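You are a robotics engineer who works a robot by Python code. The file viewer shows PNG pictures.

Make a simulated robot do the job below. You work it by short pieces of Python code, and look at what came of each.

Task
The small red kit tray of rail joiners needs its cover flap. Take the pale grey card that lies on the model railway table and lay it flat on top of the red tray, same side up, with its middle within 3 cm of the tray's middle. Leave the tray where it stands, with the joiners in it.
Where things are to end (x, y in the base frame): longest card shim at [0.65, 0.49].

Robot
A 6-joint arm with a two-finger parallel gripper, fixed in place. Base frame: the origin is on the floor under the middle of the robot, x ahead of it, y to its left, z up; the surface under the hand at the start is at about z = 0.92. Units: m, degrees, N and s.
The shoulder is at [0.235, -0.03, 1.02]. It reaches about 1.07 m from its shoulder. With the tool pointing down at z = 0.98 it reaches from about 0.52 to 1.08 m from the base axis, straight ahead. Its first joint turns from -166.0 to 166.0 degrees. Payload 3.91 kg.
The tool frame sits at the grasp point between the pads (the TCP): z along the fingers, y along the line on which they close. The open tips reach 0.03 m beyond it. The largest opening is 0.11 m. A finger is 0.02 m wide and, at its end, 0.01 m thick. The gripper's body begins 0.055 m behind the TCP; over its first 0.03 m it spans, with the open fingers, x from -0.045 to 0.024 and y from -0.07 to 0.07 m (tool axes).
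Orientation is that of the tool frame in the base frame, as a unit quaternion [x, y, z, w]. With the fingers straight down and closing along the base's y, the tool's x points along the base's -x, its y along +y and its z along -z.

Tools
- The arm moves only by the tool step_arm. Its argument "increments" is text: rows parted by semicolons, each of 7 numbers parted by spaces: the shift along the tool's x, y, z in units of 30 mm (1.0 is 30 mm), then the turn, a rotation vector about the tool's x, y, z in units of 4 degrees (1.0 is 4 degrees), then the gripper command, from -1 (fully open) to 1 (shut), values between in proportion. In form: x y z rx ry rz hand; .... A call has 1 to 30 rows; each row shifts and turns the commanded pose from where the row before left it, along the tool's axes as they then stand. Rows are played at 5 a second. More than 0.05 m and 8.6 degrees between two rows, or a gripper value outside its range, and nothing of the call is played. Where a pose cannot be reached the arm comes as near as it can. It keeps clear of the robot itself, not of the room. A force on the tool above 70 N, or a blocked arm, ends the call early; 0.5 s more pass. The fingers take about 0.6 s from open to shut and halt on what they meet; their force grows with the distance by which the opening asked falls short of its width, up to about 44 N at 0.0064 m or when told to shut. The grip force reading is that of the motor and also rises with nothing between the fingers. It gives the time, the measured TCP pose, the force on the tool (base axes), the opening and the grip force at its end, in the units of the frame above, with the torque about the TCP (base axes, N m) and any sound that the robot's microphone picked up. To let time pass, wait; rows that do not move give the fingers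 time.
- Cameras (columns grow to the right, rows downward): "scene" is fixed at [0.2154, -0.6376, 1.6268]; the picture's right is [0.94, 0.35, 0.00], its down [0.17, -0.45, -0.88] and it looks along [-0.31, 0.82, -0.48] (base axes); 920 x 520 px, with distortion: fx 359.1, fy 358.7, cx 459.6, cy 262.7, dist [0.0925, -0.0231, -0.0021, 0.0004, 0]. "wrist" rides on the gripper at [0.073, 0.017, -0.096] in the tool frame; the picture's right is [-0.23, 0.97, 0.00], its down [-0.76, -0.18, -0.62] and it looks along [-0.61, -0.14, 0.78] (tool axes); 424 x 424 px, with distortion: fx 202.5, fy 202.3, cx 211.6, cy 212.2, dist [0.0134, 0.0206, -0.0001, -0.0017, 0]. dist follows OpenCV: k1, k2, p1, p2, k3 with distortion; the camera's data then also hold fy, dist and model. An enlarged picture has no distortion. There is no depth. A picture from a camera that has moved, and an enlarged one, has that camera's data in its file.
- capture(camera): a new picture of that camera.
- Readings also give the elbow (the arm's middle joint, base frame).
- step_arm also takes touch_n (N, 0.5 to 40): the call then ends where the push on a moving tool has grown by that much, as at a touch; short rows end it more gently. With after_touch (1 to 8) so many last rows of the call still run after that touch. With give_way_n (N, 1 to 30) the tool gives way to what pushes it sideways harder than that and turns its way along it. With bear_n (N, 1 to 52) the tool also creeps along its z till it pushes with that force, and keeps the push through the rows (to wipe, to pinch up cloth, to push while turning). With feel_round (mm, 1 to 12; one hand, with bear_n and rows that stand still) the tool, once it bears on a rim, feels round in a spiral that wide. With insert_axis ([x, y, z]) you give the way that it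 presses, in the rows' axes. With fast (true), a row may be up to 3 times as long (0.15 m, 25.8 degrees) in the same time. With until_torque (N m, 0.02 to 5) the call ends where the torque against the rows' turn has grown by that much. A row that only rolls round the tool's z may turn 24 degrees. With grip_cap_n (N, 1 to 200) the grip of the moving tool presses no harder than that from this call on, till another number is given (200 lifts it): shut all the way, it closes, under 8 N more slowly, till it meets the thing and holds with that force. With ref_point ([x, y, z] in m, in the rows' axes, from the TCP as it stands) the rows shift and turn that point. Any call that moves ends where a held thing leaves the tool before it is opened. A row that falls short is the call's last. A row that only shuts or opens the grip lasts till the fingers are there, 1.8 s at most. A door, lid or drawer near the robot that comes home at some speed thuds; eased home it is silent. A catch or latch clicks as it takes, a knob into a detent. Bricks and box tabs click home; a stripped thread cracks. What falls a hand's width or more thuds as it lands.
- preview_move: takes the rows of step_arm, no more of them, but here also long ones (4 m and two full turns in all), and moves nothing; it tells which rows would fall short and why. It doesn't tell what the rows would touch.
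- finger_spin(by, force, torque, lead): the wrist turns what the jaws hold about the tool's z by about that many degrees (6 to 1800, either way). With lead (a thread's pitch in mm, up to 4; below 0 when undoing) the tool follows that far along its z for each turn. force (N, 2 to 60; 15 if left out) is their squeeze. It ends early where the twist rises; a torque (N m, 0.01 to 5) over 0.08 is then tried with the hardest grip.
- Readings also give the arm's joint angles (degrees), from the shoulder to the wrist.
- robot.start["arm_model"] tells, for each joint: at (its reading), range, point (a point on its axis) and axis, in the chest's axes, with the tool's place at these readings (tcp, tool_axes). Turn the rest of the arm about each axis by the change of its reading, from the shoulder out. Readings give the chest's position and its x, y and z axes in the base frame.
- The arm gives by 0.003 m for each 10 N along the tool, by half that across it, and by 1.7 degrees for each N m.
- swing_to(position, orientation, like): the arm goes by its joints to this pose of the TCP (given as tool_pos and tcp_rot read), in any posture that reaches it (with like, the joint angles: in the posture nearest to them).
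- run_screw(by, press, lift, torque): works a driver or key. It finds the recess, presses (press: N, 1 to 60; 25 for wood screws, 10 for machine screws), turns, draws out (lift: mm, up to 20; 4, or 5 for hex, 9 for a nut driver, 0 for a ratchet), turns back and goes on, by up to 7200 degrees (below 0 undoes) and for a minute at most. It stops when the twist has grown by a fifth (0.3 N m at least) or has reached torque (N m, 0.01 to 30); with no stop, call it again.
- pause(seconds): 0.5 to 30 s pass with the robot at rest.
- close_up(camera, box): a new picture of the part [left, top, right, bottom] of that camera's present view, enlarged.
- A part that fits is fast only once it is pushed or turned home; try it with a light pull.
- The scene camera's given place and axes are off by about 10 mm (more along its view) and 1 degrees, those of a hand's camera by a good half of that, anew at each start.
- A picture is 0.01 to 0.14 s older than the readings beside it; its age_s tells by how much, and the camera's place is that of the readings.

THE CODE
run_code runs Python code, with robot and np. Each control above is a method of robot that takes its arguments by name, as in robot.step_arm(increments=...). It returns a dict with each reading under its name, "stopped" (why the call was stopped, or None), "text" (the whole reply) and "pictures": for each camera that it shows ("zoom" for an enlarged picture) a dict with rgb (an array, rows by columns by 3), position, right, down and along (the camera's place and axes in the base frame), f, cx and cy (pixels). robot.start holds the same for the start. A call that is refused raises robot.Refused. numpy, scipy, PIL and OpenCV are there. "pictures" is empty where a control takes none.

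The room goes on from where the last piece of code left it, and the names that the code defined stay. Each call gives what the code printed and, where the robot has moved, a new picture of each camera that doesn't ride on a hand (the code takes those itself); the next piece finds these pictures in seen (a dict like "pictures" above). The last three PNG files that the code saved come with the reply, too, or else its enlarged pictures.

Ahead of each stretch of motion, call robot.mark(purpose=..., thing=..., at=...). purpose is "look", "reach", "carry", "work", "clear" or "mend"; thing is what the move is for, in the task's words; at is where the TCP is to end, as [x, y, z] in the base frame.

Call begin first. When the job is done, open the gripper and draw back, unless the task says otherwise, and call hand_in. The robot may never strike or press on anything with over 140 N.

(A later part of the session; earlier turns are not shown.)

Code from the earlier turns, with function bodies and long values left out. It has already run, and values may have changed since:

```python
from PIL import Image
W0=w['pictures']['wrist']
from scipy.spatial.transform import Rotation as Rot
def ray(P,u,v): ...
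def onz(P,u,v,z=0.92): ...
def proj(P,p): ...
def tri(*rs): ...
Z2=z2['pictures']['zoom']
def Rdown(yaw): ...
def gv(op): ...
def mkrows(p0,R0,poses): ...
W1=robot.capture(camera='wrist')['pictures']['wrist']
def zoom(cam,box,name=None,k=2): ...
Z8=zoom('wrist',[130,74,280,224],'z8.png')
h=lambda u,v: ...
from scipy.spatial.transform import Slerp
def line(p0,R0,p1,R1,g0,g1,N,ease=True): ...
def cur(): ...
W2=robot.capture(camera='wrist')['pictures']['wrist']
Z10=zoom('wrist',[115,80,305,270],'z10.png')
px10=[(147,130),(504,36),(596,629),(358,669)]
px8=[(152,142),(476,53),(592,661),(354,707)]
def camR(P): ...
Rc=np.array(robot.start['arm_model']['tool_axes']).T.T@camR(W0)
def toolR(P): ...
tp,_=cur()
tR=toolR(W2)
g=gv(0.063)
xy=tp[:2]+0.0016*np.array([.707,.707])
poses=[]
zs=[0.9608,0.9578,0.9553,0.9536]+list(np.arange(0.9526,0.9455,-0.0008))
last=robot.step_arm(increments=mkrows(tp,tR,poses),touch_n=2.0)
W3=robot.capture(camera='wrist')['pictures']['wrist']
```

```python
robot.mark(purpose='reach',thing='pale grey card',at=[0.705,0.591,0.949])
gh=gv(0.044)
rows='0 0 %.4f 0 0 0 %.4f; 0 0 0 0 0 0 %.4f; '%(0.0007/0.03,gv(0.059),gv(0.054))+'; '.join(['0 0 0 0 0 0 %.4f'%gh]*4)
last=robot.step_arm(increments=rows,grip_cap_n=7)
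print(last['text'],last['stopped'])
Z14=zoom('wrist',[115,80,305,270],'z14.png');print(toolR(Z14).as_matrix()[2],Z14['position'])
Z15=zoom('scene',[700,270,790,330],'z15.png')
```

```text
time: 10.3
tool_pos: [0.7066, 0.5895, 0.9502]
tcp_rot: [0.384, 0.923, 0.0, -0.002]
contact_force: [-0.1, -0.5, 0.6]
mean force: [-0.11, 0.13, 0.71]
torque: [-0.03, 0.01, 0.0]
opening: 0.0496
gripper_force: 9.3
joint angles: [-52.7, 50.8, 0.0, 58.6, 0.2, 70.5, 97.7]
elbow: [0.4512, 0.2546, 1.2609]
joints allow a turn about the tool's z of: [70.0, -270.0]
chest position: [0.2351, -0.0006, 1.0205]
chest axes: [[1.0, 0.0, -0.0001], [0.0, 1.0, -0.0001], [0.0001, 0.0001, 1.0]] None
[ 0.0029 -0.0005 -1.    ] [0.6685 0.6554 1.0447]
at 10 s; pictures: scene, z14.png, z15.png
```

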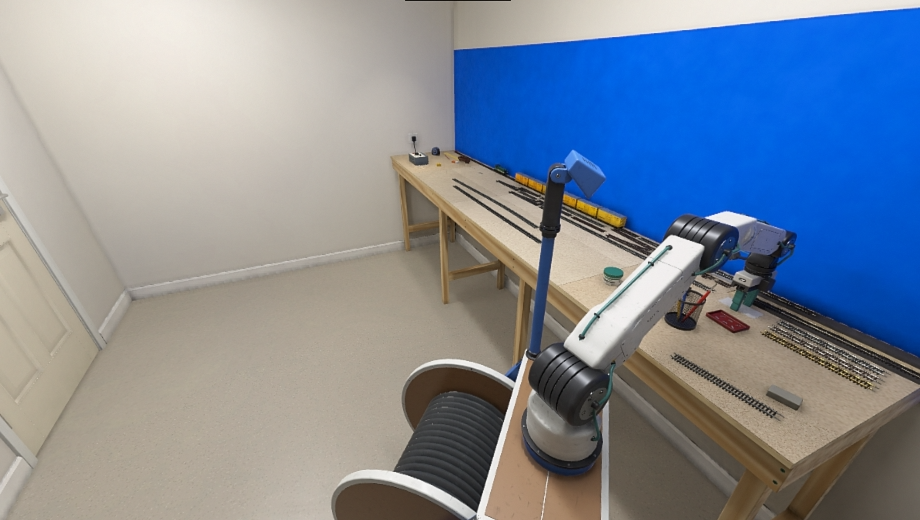

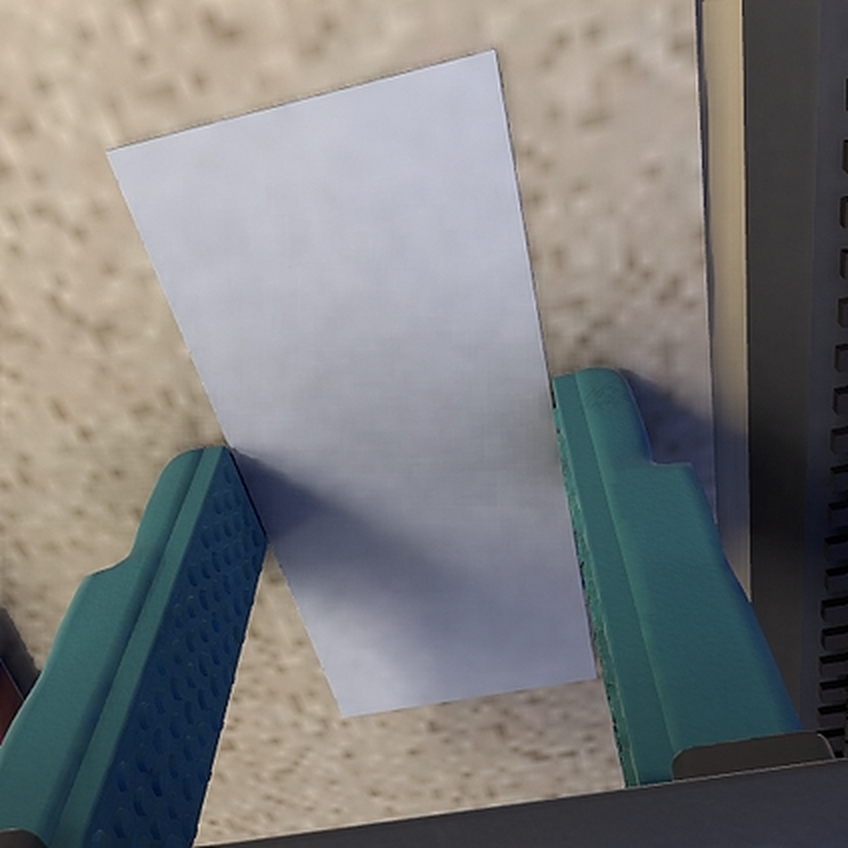

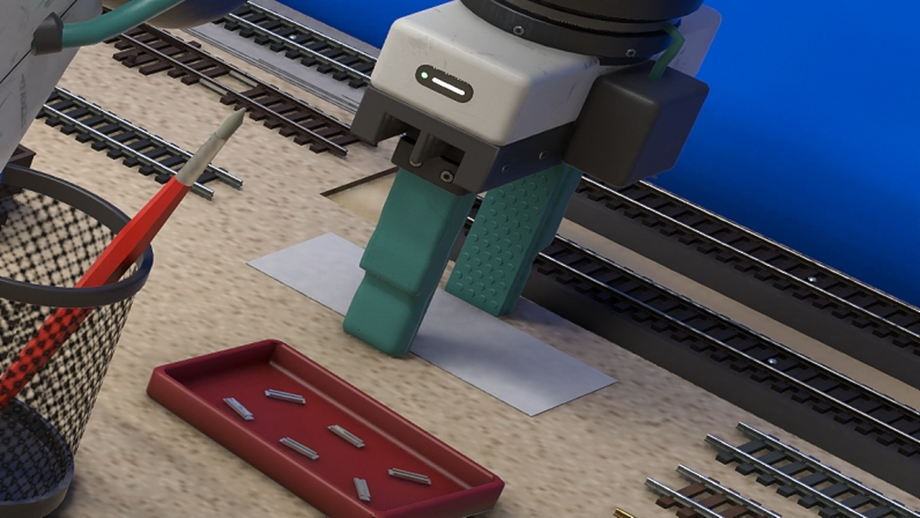

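```python
robot.mark(purpose='carry',thing='pale grey card',at=[0.649,0.49,0.963])
tp=np.array([0.706,0.590,0.9495]);tR=Rdown(-45.1)
last=robot.step_arm(increments=mkrows(tp,tR,line(tp,tR,tp+[-0.002,-0.003,0.028],tR,gh,gh,5)))
print(last['text'],last['stopped'])
Z16=zoom('wrist',[115,80,305,270],'z16.png');print(toolR(Z16).as_matrix()[2],Z16['position'])
Z17=zoom('scene',[700,270,790,330],'z17.png')
W4=robot.capture(camera='wrist')['pictures']['wrist']
Image.fromarray(W4['rgb']).resize((848,848),Image.LANCZOS).save('w4.png')
```

```text
time: 11.8
tool_pos: [0.7042, 0.5871, 0.9775]
tcp_rot: [0.384, 0.923, 0.0, -0.002]
contact_force: [1.2, -0.1, 0.3]
torque: [0.0, 0.0, 0.01]
opening: 0.0496
gripper_force: 8.9
joint angles: [-52.7, 49.0, 0.0, 58.3, 0.2, 72.6, 97.7]
elbow: [0.4498, 0.2482, 1.2689]
joints allow a turn about the tool's z of: [70.0, -270.0]
chest position: [0.2351, -0.0005, 1.0205]
chest axes: [[1.0, 0.0, -0.0001], [0.0, 1.0, -0.0001], [0.0001, 0.0001, 1.0]] None
[ 0.0034  0.0006 -1.    ] [0.6654 0.6508 1.073 ]
at 12 s; pictures: scene, z16.png, z17.png, w4.png
```

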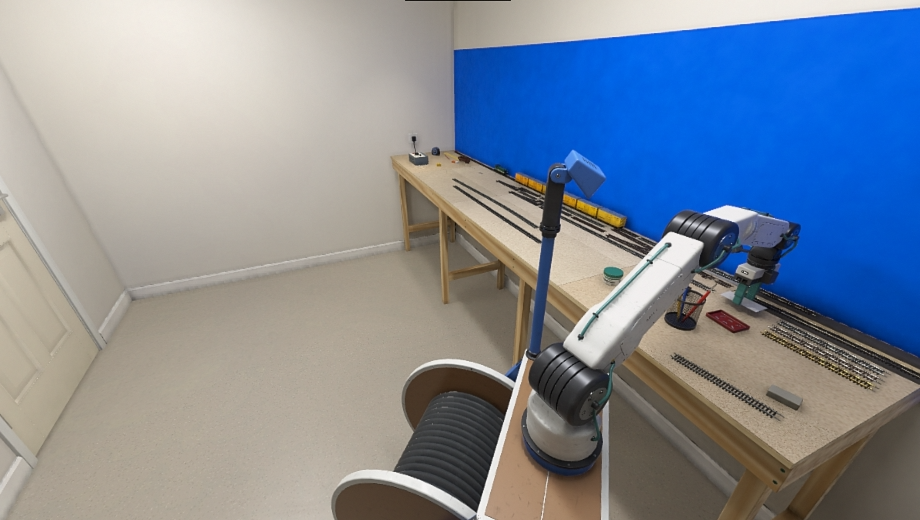

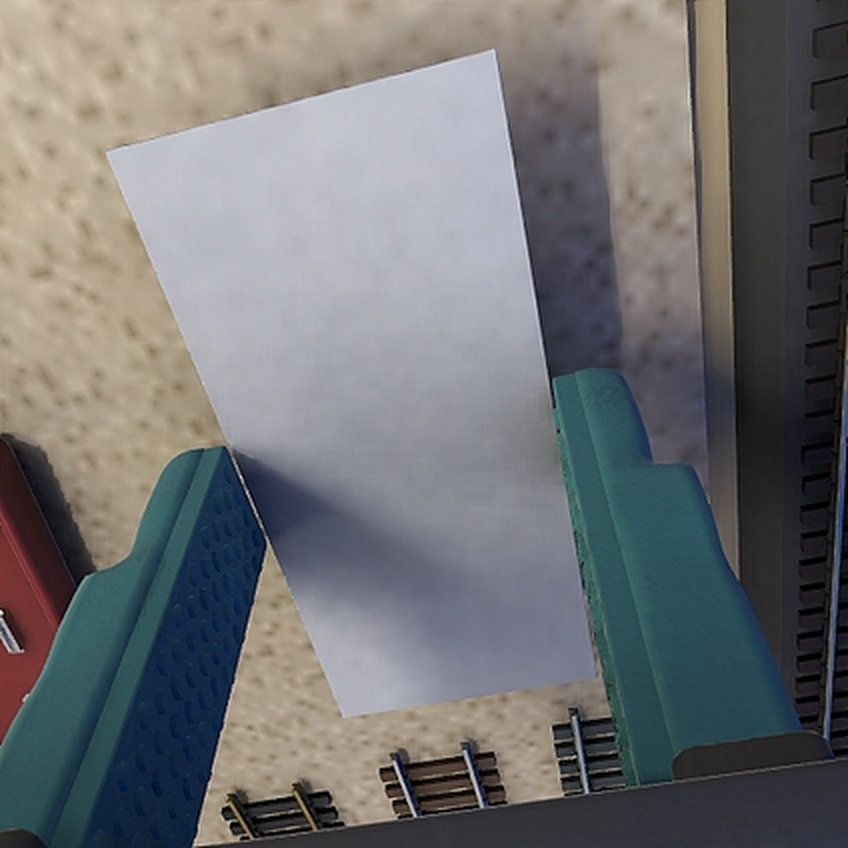

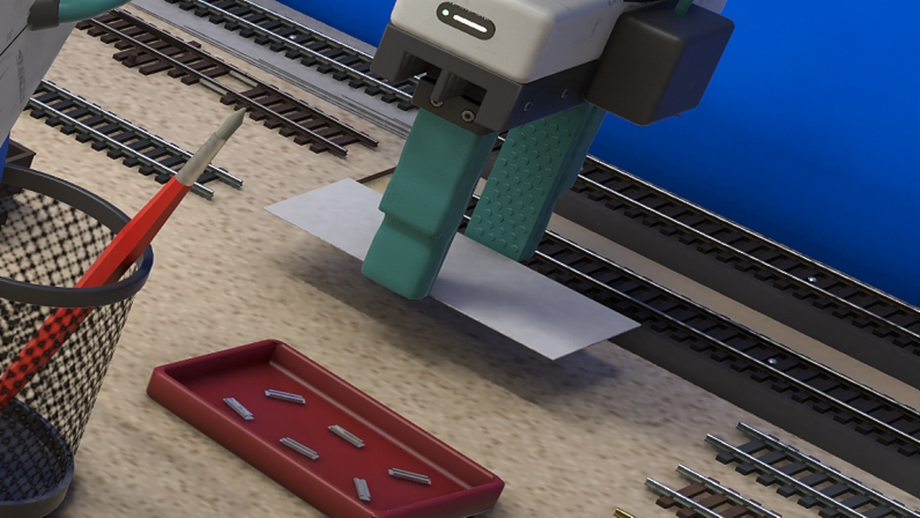

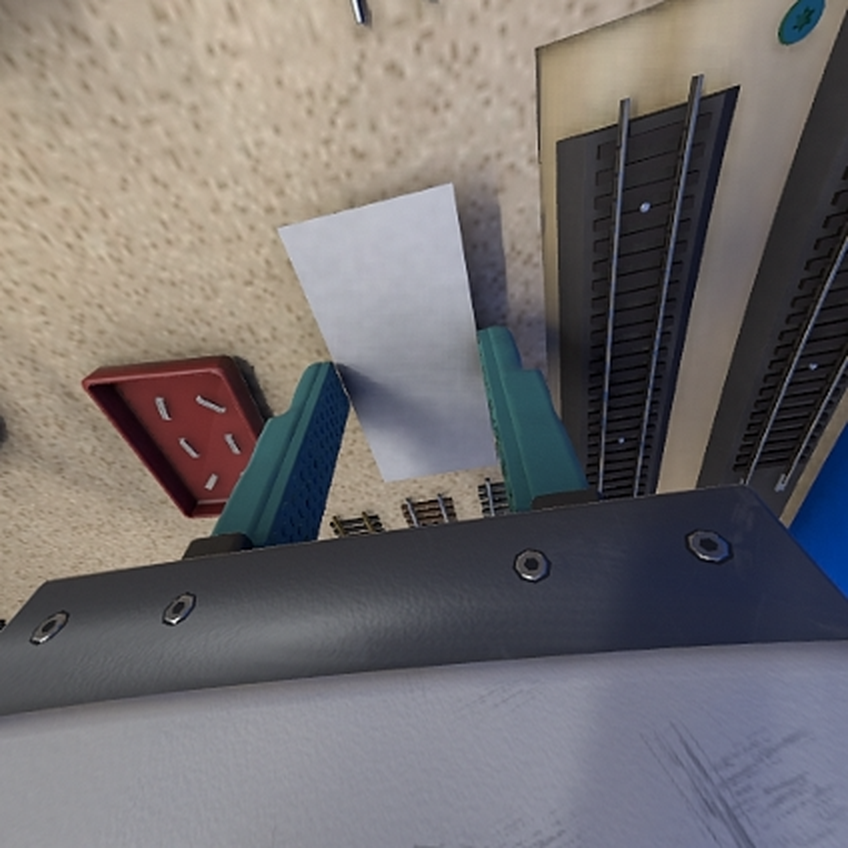

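```python
cs=np.array([onz(Z16,*h(*p),0.9478) for p in [(107,152),(495,49),(595,679),(343,717)]]);cc=cs.mean(0);print('card',cc,cs)
for zz in (.930,.932):
    A,B,D=[onz(W4,*h(*p),zz) for p in [(82,383),(224,366),(189,517)]]
    print(zz,A,B,D,(B+D)/2,np.linalg.norm(D-A),np.linalg.norm(B-A),np.degrees(np.arctan2(*(D-A)[1::-1])),np.degrees(np.arctan2(*(B-A)[1::-1])),(B+D)/2-cc)
Z18=zoom('wrist',[35,160,145,270],'z18.png')
```

```text
card [0.7005 0.585  0.9478] [[0.6453 0.6052 0.9478]
 [0.6809 0.6406 0.9478]
 [0.7559 0.5644 0.9478]
 [0.7199 0.5299 0.9478]]
0.93 [0.5952 0.5    0.93  ] [0.6411 0.5382 0.93  ] [0.6504 0.4335 0.93  ] [0.6458 0.4859 0.93  ] 0.08641686756321128 0.05962073599104391 -50.31830697149204 39.77172816711561 [-0.0548 -0.0992 -0.0178]
0.932 [0.5962 0.5021 0.932 ] [0.6414 0.5398 0.932 ] [0.6506 0.4366 0.932 ] [0.646  0.4882 0.932 ] 0.08520824004484467 0.05878687954361671 -50.31830697149206 39.77172816711561 [-0.0545 -0.0969 -0.0158]
at 12 s; pictures: z18.png
```

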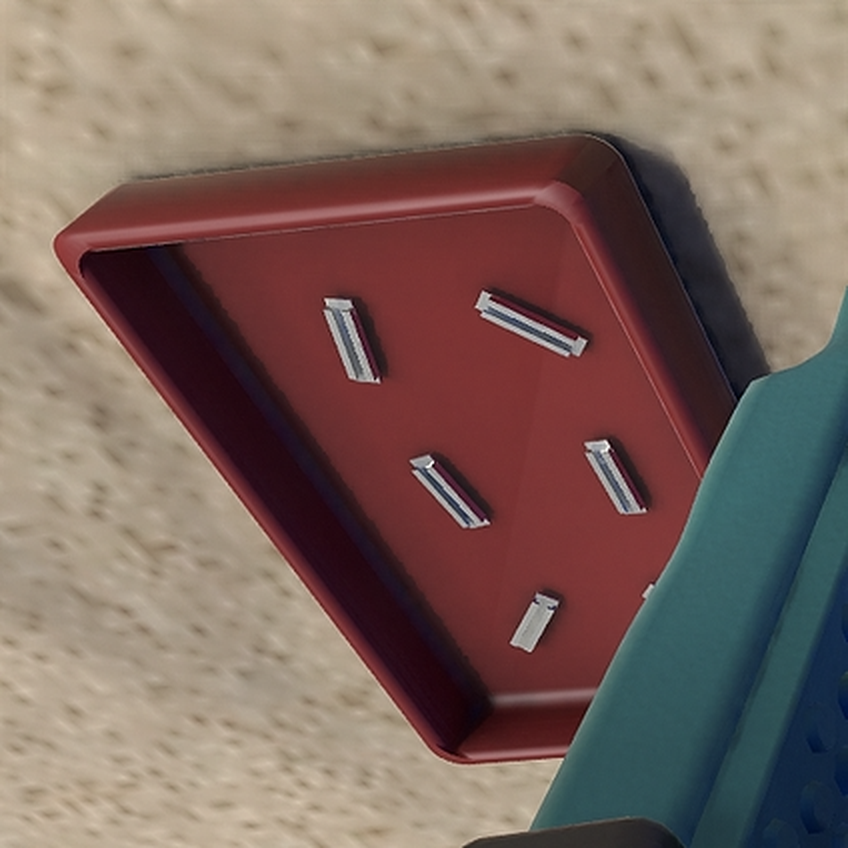

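```python
robot.mark(purpose='carry',thing='pale grey card',at=[0.649,0.489,0.962])
tp=np.array([0.704,0.587,0.9775]);tR=Rdown(-45.1)
poses=line(tp,tR,tp+[-0.0547,-0.098,0],Rdown(-50.3),gh,gh,9)
dz=[0,0,0,0,0,-0.001,-0.003,-0.0055,-0.0075]
poses=[(p+[0,0,d],R,g) for (p,R,g),d in zip(poses,dz)]
last=robot.step_arm(increments=mkrows(tp,tR,poses))
print(last['text'],last['stopped'])
Z19=zoom('wrist',[115,80,305,270],'z19.png');print(toolR(Z19).as_matrix()[2],Z19['position'])
Z20=zoom('scene',[670,270,780,345],'z20.png')
```

```text
time: 13.8
tool_pos: [0.6483, 0.4892, 0.9714]
tcp_rot: [0.423, 0.906, 0.0, -0.001]
contact_force: [0.2, -0.1, 0.0]
torque: [0.01, -0.01, 0.02]
opening: 0.0496
gripper_force: 8.7
joint angles: [-51.4, 33.4, 0.0, 86.9, 0.2, 59.7, 101.4]
elbow: [0.4036, 0.1821, 1.3568]
joints allow a turn about the tool's z of: [70.0, -270.0]
chest position: [0.2351, -0.0006, 1.0205]
chest axes: [[1.0, 0.0, -0.0001], [0.0, 1.0, -0.0001], [0.0001, 0.0001, 1.0]] None
[ 0.0028 -0.0008 -1.    ] [0.6157 0.5555 1.0665]
at 14 s; pictures: scene, z19.png, z20.png
```

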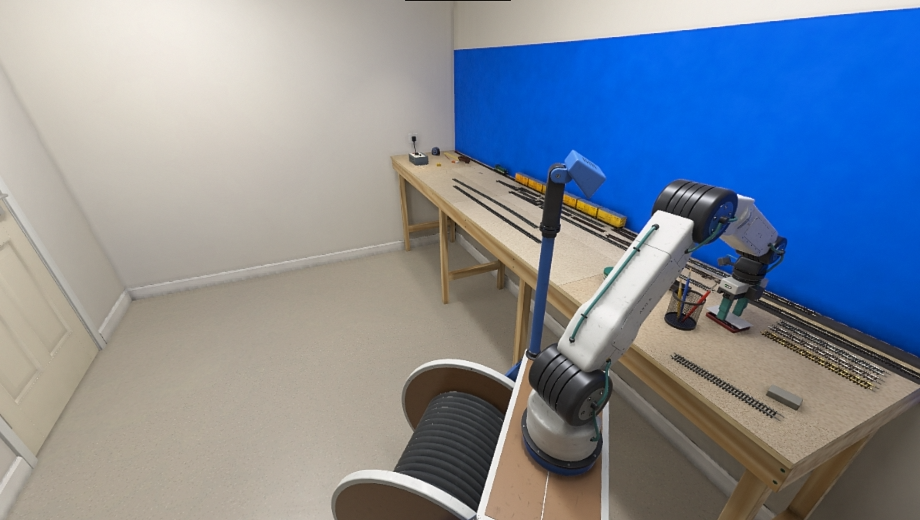

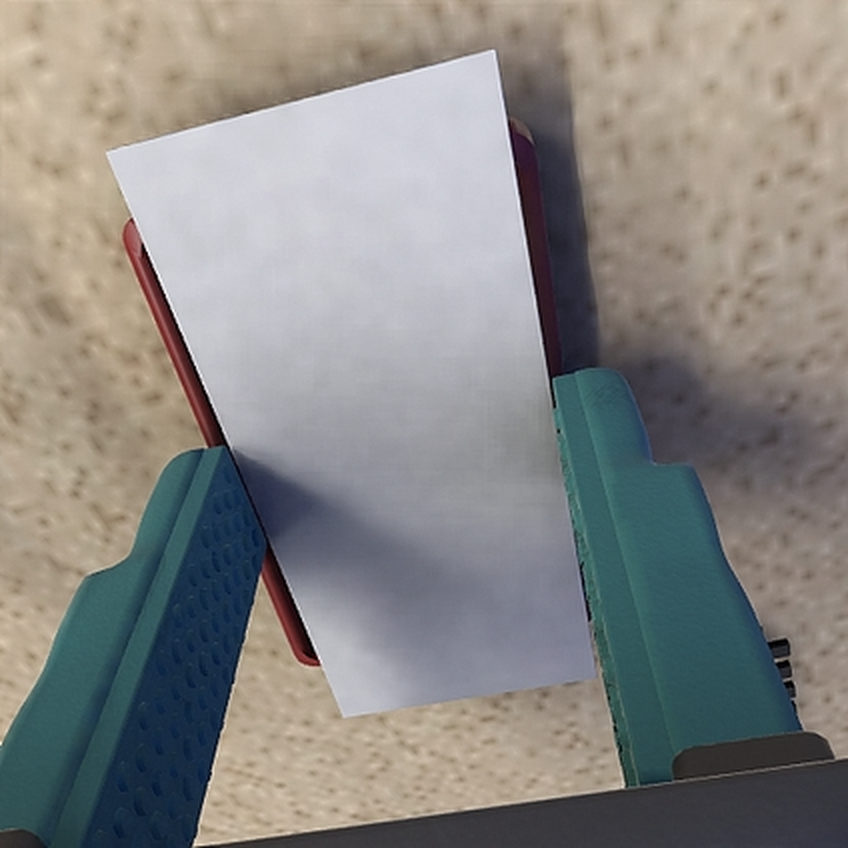

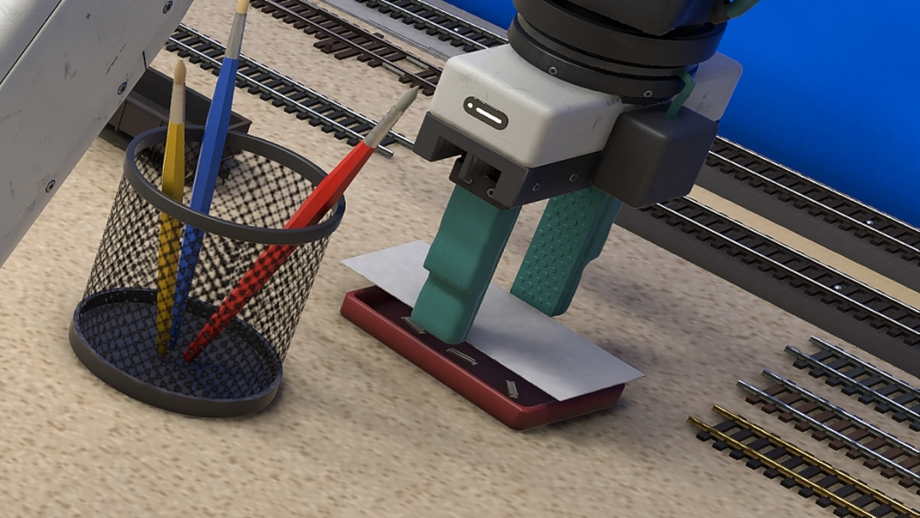

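```python
tR=Rdown(-50.1);zc=Z19['position'][2]-1.0447+0.9200
cs=np.array([onz(Z19,*h(*p),zc) for p in [(107,152),(495,49),(595,679),(343,717)]]);cc=cs.mean(0);print('card',cc,tR.inv().apply(cs-cc))
for zz in (.929,.930,.932):
    T=np.array([onz(Z19,*h(*p),zz) for p in [(120,232),(535,136),(303,667)]])
    print(zz,tR.inv().apply(T-cc),tR.inv().apply((T[1]+T[2])/2-cc))
print(tri(ray(Z19,*h(120,232)),ray(Z18,*h(50,240))))
# scene: card against tray
cs2=np.array([onz(Z20,*p,zc) for p in [(341,262),(419,239),(645,375),(559,401)]]);print(cs2.mean(0))
for zz in (.929,.930,.932):
    ts=np.array([onz(Z2,*p,zz) for p in [(213,261),(331,233),(543,365),(420,404)]]);print(zz,tR.inv().apply(ts.mean(0)-cs2.mean(0)))
b=onz(Z2,415,421,.92)
for H in (.008,.010,.012): print(H,proj(Z2,b+[0,0,H]))
```

```text
card [0.6448 0.487  0.9418] [[ 0.0531 -0.0248  0.    ]
 [ 0.0531  0.0253  0.    ]
 [-0.0536  0.0246  0.    ]
 [-0.0526 -0.0251  0.    ]]
0.929 [[ 0.0408 -0.0325  0.0128]
 [ 0.0397  0.0291  0.0128]
 [-0.0492 -0.0337  0.0128]] [-0.0047 -0.0023  0.0128]
0.93 [[ 0.041  -0.0321  0.0118]
 [ 0.0399  0.029   0.0118]
 [-0.0483 -0.0333  0.0118]] [-0.0042 -0.0021  0.0118]
0.932 [[ 0.0414 -0.0313  0.0098]
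 [ 0.0404  0.0289  0.0098]
 [-0.0465 -0.0325  0.0098]] [-0.0031 -0.0018  0.0098]
(array([0.5931, 0.4964, 0.9264]), [np.float64(0.00020706308382949974), np.float64(0.00020706308382944247)])
[0.6535 0.5079 0.9418]
0.929 [-0.0002  0.0027  0.0128]
0.93 [-0.0011  0.0011  0.0118]
0.932 [-0.0028 -0.002   0.0098]
0.008 [422.5232 404.0127]
0.01 [424.4107 399.7391]
0.012 [426.3015 395.4579]
at 14 s; pictures: none, as the robot has not moved
```

```python
steps=[(-0.0012,-0.0006,0.003),(-0.0012,-0.0006,0.003),(-0.0006,-0.0003,0.002),(0,0,0.001)]+[(0,0,0.0007)]*9
rows='; '.join('%.4f %.4f %.4f 0 0 0 %.4f'%(*(np.array(s)/0.03),gh) for s in steps)
last=robot.step_arm(increments=rows,touch_n=1.5)
print(last['text'])
Z21=zoom('wrist',[115,80,305,270],'z21.png');print(toolR(Z21).as_matrix()[2],Z21['position'])
Z22=zoom('scene',[690,280,790,345],'z22.png')
```

```text
time: 15.2
tool_pos: [0.6501, 0.485, 0.9624]
tcp_rot: [0.423, 0.906, -0.001, 0.0]
contact_force: [-0.2, -0.2, 0.3]
torque: [-0.02, -0.01, 0.02]
opening: 0.0496
gripper_force: 9.0
joint angles: [-51.1, 33.6, 0.0, 87.7, 0.2, 58.7, 101.1]
elbow: [0.4051, 0.1825, 1.354]
joints allow a turn about the tool's z of: [70.0, -270.0]
chest position: [0.2351, -0.0006, 1.0205]
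chest axes: [[1.0, 0.0, -0.0001], [0.0, 1.0, -0.0001], [0.0001, 0.0001, 1.0]]
stopped in row 4: the force on the tool changed by as much as was asked; the commanded pose now lies on the row's line, as far along as the tool got
[ 0.0032 -0.0019 -1.    ] [0.6176 0.5515 1.0581]
at 15 s; pictures: scene, z21.png, z22.png
```

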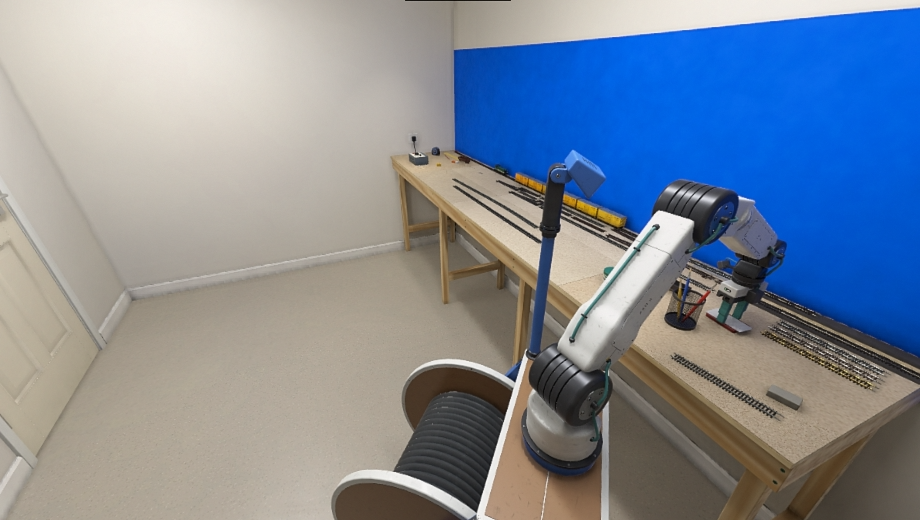

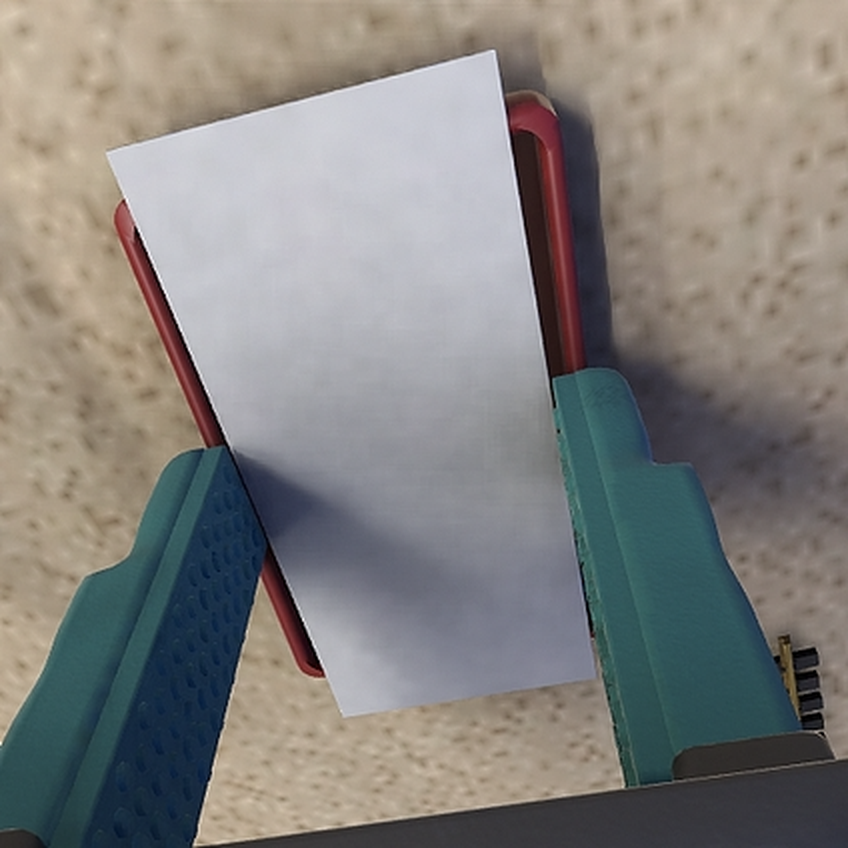

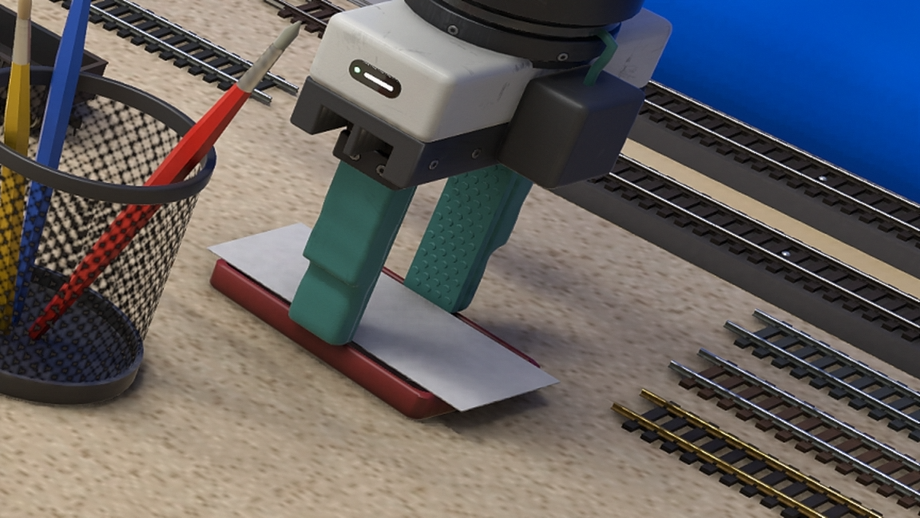

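```python
zc=Z21['position'][2]-1.0450+0.9200
cs=np.array([onz(Z21,*h(*p),zc) for p in [(107,152),(495,49),(595,679),(343,717)]]);cc=cs.mean(0);print('card',cc)
cs2=np.array([onz(Z22,*p,zc) for p in [(208,247),(303,222),(560,381),(462,411)]]);print(cs2.mean(0))
for zz in (.929,.930,.931,.932,.933):
    T=np.array([onz(Z21,*h(*p),zz) for p in [(110,213),(558,104),(308,679)]])
    ts=np.array([onz(Z2,*p,zz) for p in [(213,261),(331,233),(543,365),(420,404)]])
    print(zz,'wrist',tR.inv().apply((T[1]+T[2])/2-cc),'scene',tR.inv().apply(ts.mean(0)-cs2.mean(0)))
Z23=zoom('scene',[702,300,758,338],'z23.png')
```

```text
card [0.6466 0.4828 0.9331]
[0.655  0.5043 0.9331]
0.929 wrist [-0.0001  0.0009  0.0041] scene [0.0035 0.0038 0.0041]
0.93 wrist [0.0005 0.0011 0.0031] scene [0.0027 0.0023 0.0031]
0.931 wrist [0.001  0.0012 0.0021] scene [0.0018 0.0007 0.0021]
0.932 wrist [0.0016 0.0014 0.0011] scene [ 0.0009 -0.0008  0.0011]
0.933 wrist [0.0021 0.0016 0.0001] scene [ 0.0001 -0.0024  0.0001]
at 15 s; pictures: z23.png
```

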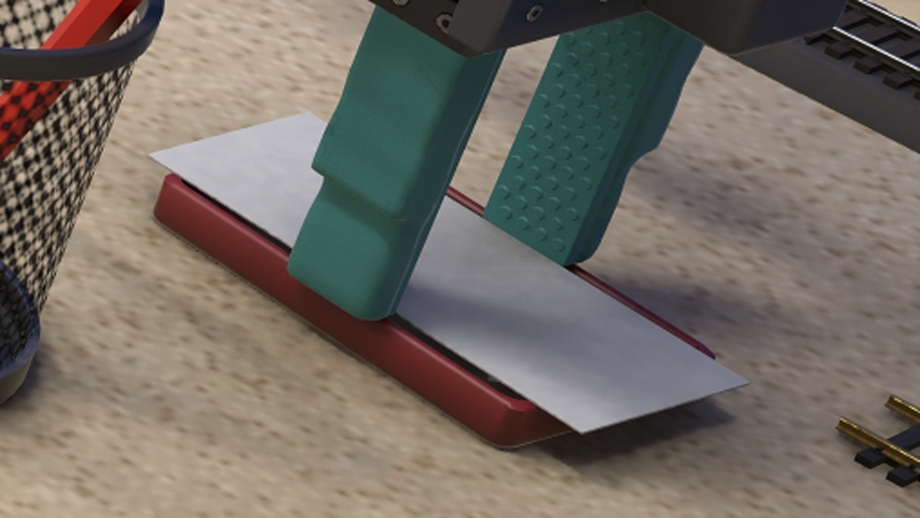

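```python
rows='; '.join(['0 0 %.4f 0 0 0 %.4f'%(0.0005/0.03,gh)]*3)
last=robot.step_arm(increments=rows,touch_n=2.5)
print(last['text'])
Z24=zoom('wrist',[115,80,305,270],'z24.png');print(Z24['position'])
Z25=zoom('scene',[702,300,758,338],'z25.png')
```

```text
time: 16.6
tool_pos: [0.6502, 0.4852, 0.9624]
tcp_rot: [0.423, 0.906, -0.001, 0.0]
contact_force: [-0.8, -0.7, 1.8]
torque: [-0.04, -0.06, 0.02]
opening: 0.0496
gripper_force: 9.0
joint angles: [-51.1, 33.6, 0.0, 87.7, 0.2, 58.8, 101.1]
elbow: [0.4051, 0.1825, 1.354]
joints allow a turn about the tool's z of: [70.0, -270.0]
chest position: [0.2351, -0.0006, 1.0205]
chest axes: [[1.0, 0.0, -0.0001], [0.0, 1.0, -0.0001], [0.0001, 0.0001, 1.0]]
stopped in row 3: the force on the tool changed by as much as was asked; the commanded pose now lies on the row's line, as far along as the tool got
[0.6177 0.5516 1.0581]
at 17 s; pictures: scene, z24.png, z25.png
```

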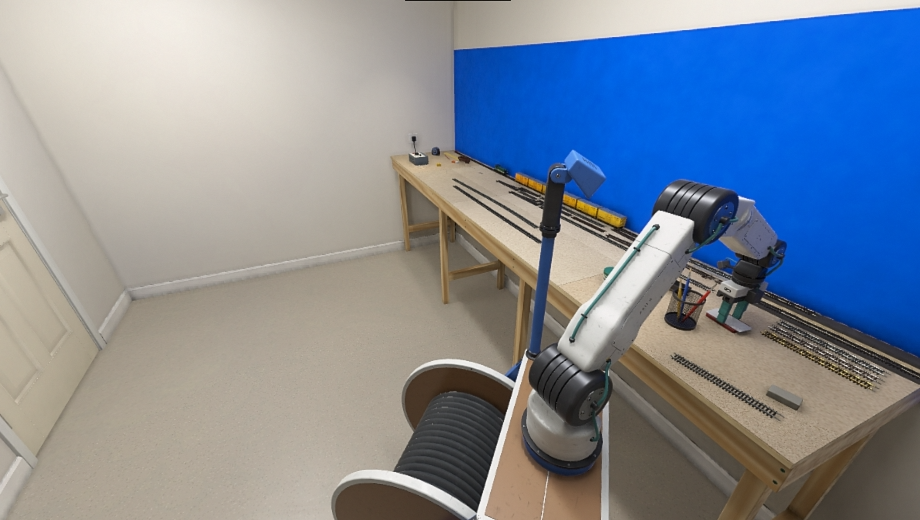

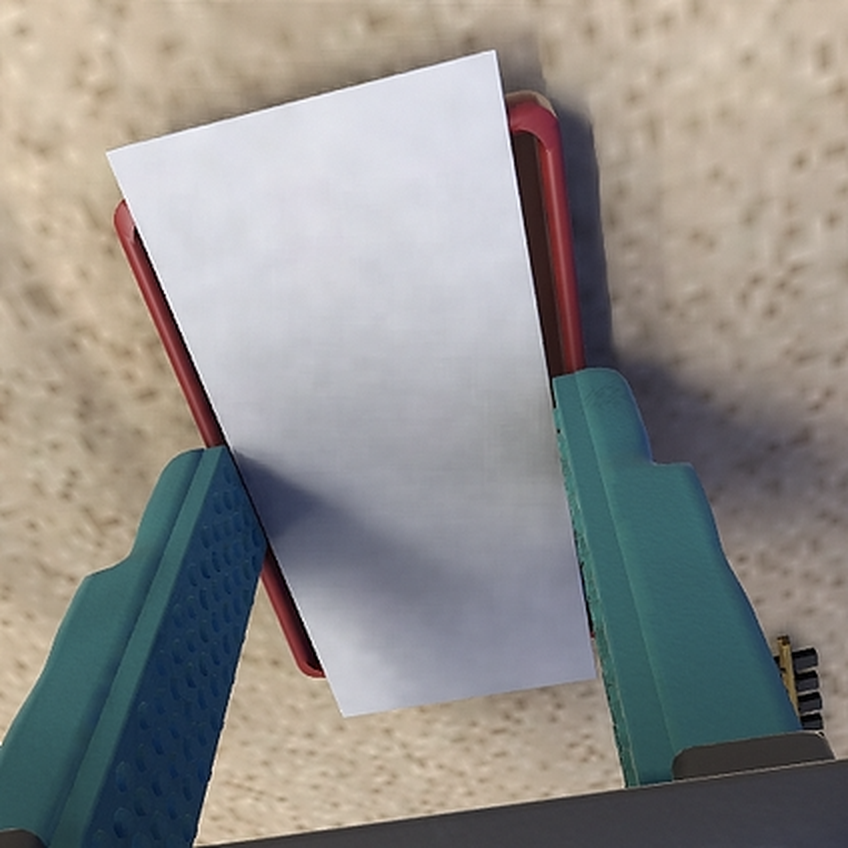

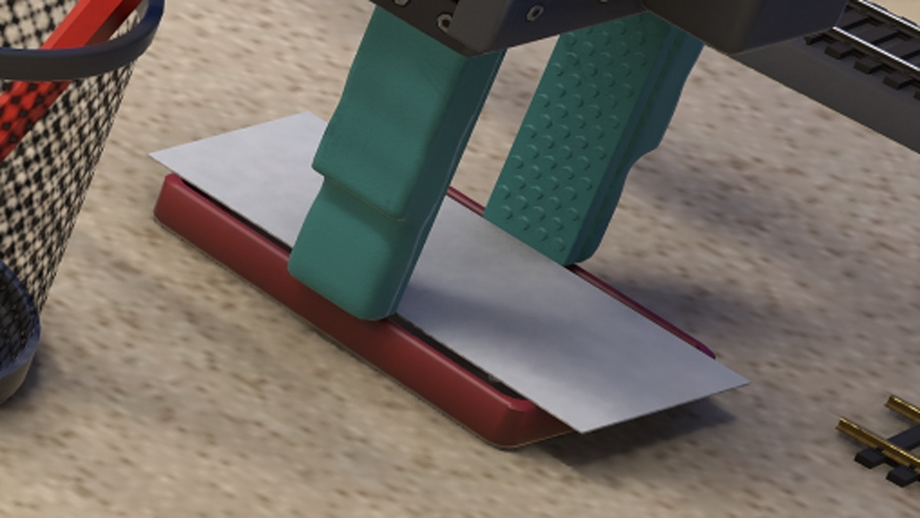

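```python
robot.mark(purpose='clear',thing='pale grey card',at=[0.65,0.485,1.09])
tp=np.array([0.6502,0.4852,0.9624]);tR=Rdown(-50.1)
g1=gv(0.060)
poses=[(tp+[0,0,0.0012],tR,gh),(tp+[0,0,0.0012],tR,g1),(tp+[0,0,0.0012],tR,g1),(tp+[0,0,0.0012],tR,g1),(tp+[0,0,0.005],tR,g1)]
poses+=line(tp+[0,0,0.005],tR,tp+[0,0,0.128],tR,g1,gv(0.09),8)
last=robot.step_arm(increments=mkrows(tp,tR,poses))
print(last['text'])
Z26=zoom('wrist',[115,45,285,215],'z26.png');print(Z26['position'])
Z27=zoom('scene',[690,280,790,345],'z27.png')
Z28=zoom('scene',[600,220,920,490],'z28.png')
```

```text
time: 20.1
tool_pos: [0.6494, 0.4852, 1.0892]
tcp_rot: [0.423, 0.906, 0.0, -0.001]
contact_force: [0.2, 0.1, 0.2]
torque: [-0.04, -0.01, 0.0]
opening: 0.0883
gripper_force: 0.1
joint angles: [-51.2, 27.8, 0.0, 79.1, 0.2, 73.0, 101.2]
elbow: [0.3861, 0.1531, 1.3793]
joints allow a turn about the tool's z of: [70.0, -270.0]
chest position: [0.2351, -0.0006, 1.0205]
chest axes: [[1.0, 0.0, -0.0001], [0.0, 1.0, -0.0001], [0.0001, 0.0001, 1.0]]
[0.6168 0.553  1.185 ]
at 20 s; pictures: scene, z26.png, z27.png, z28.png
```

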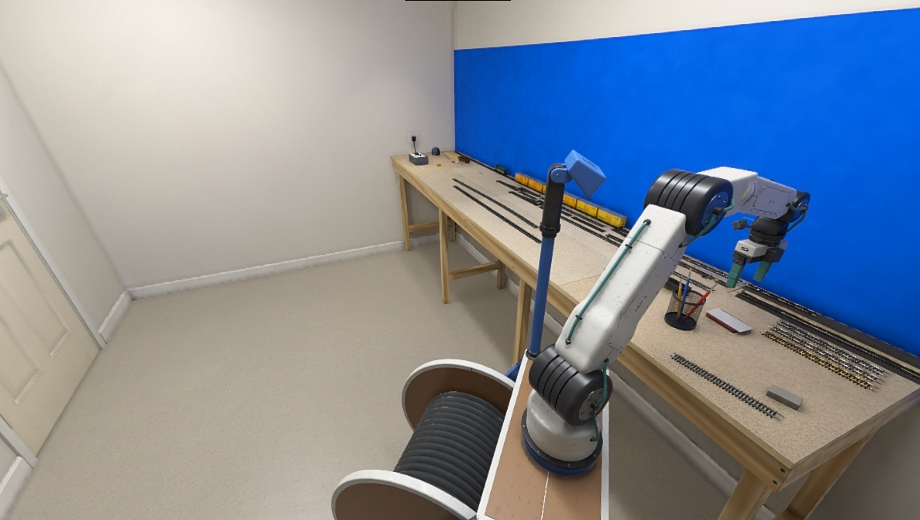

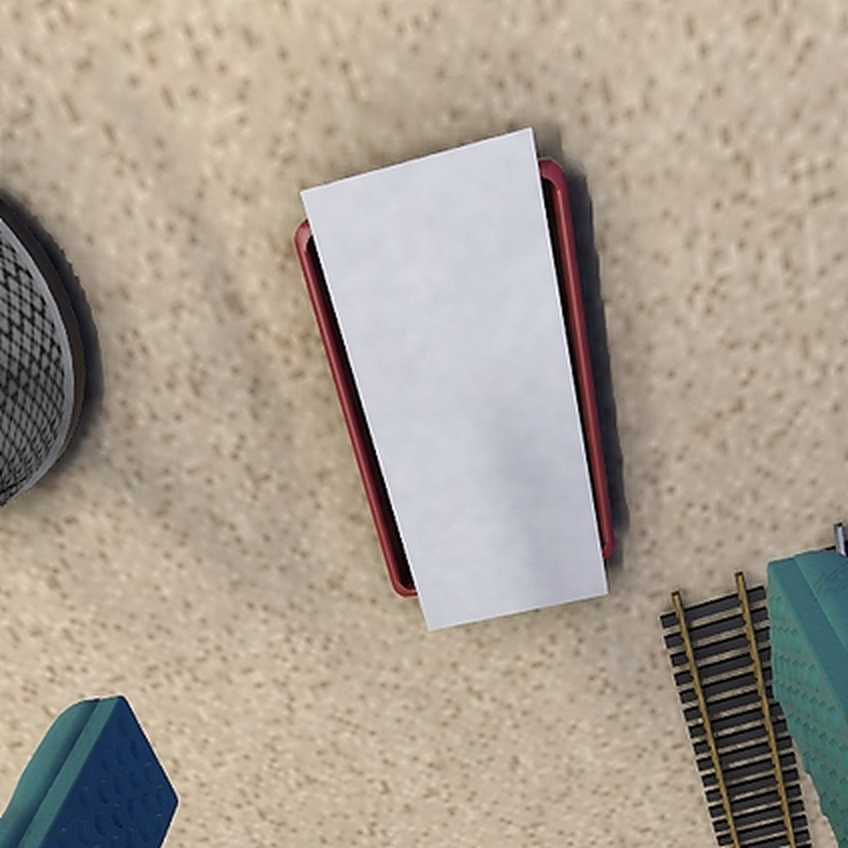

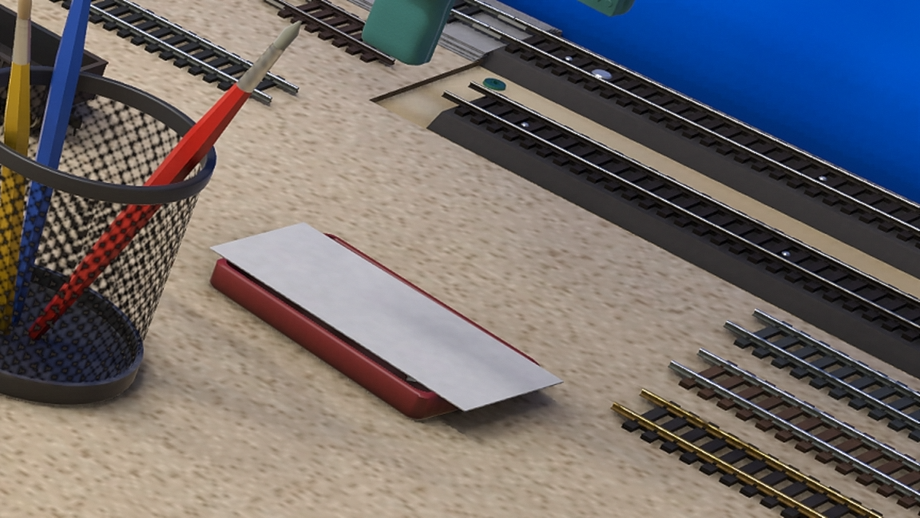

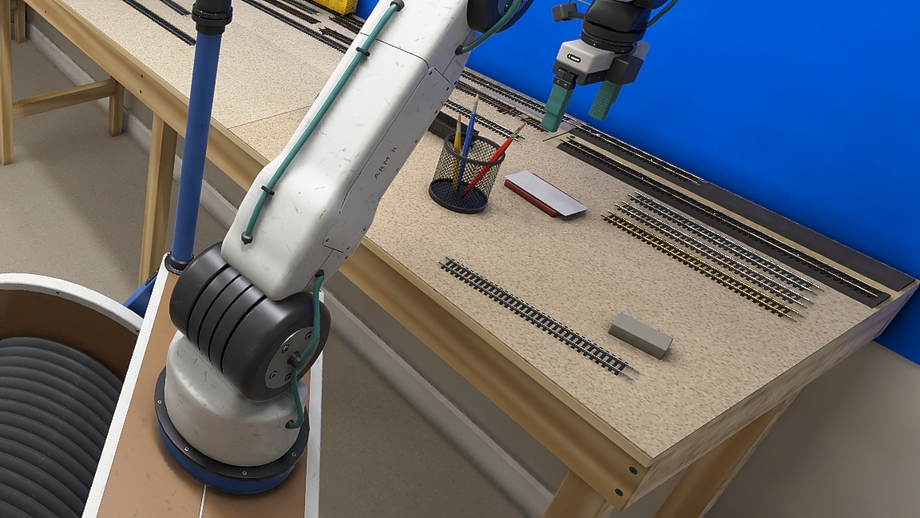

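```python
c=np.mean([onz(Z26,*h(*p),.933) for p in [(300,192),(532,127),(608,594),(429,630)]],0)
t=np.mean([onz(Z26,*h(*p),.932) for p in [(291,231),(567,162),(615,557),(396,599)]],0)
print(c,t,np.linalg.norm((c-t)[:2]))
```

```text
[0.6483 0.4865 0.933 ] [0.647  0.4874 0.932 ] 0.0015088710221854956
at 20 s; pictures: none, as the robot has not moved
```

Request:
hand_in()

```text
Handed in.
```

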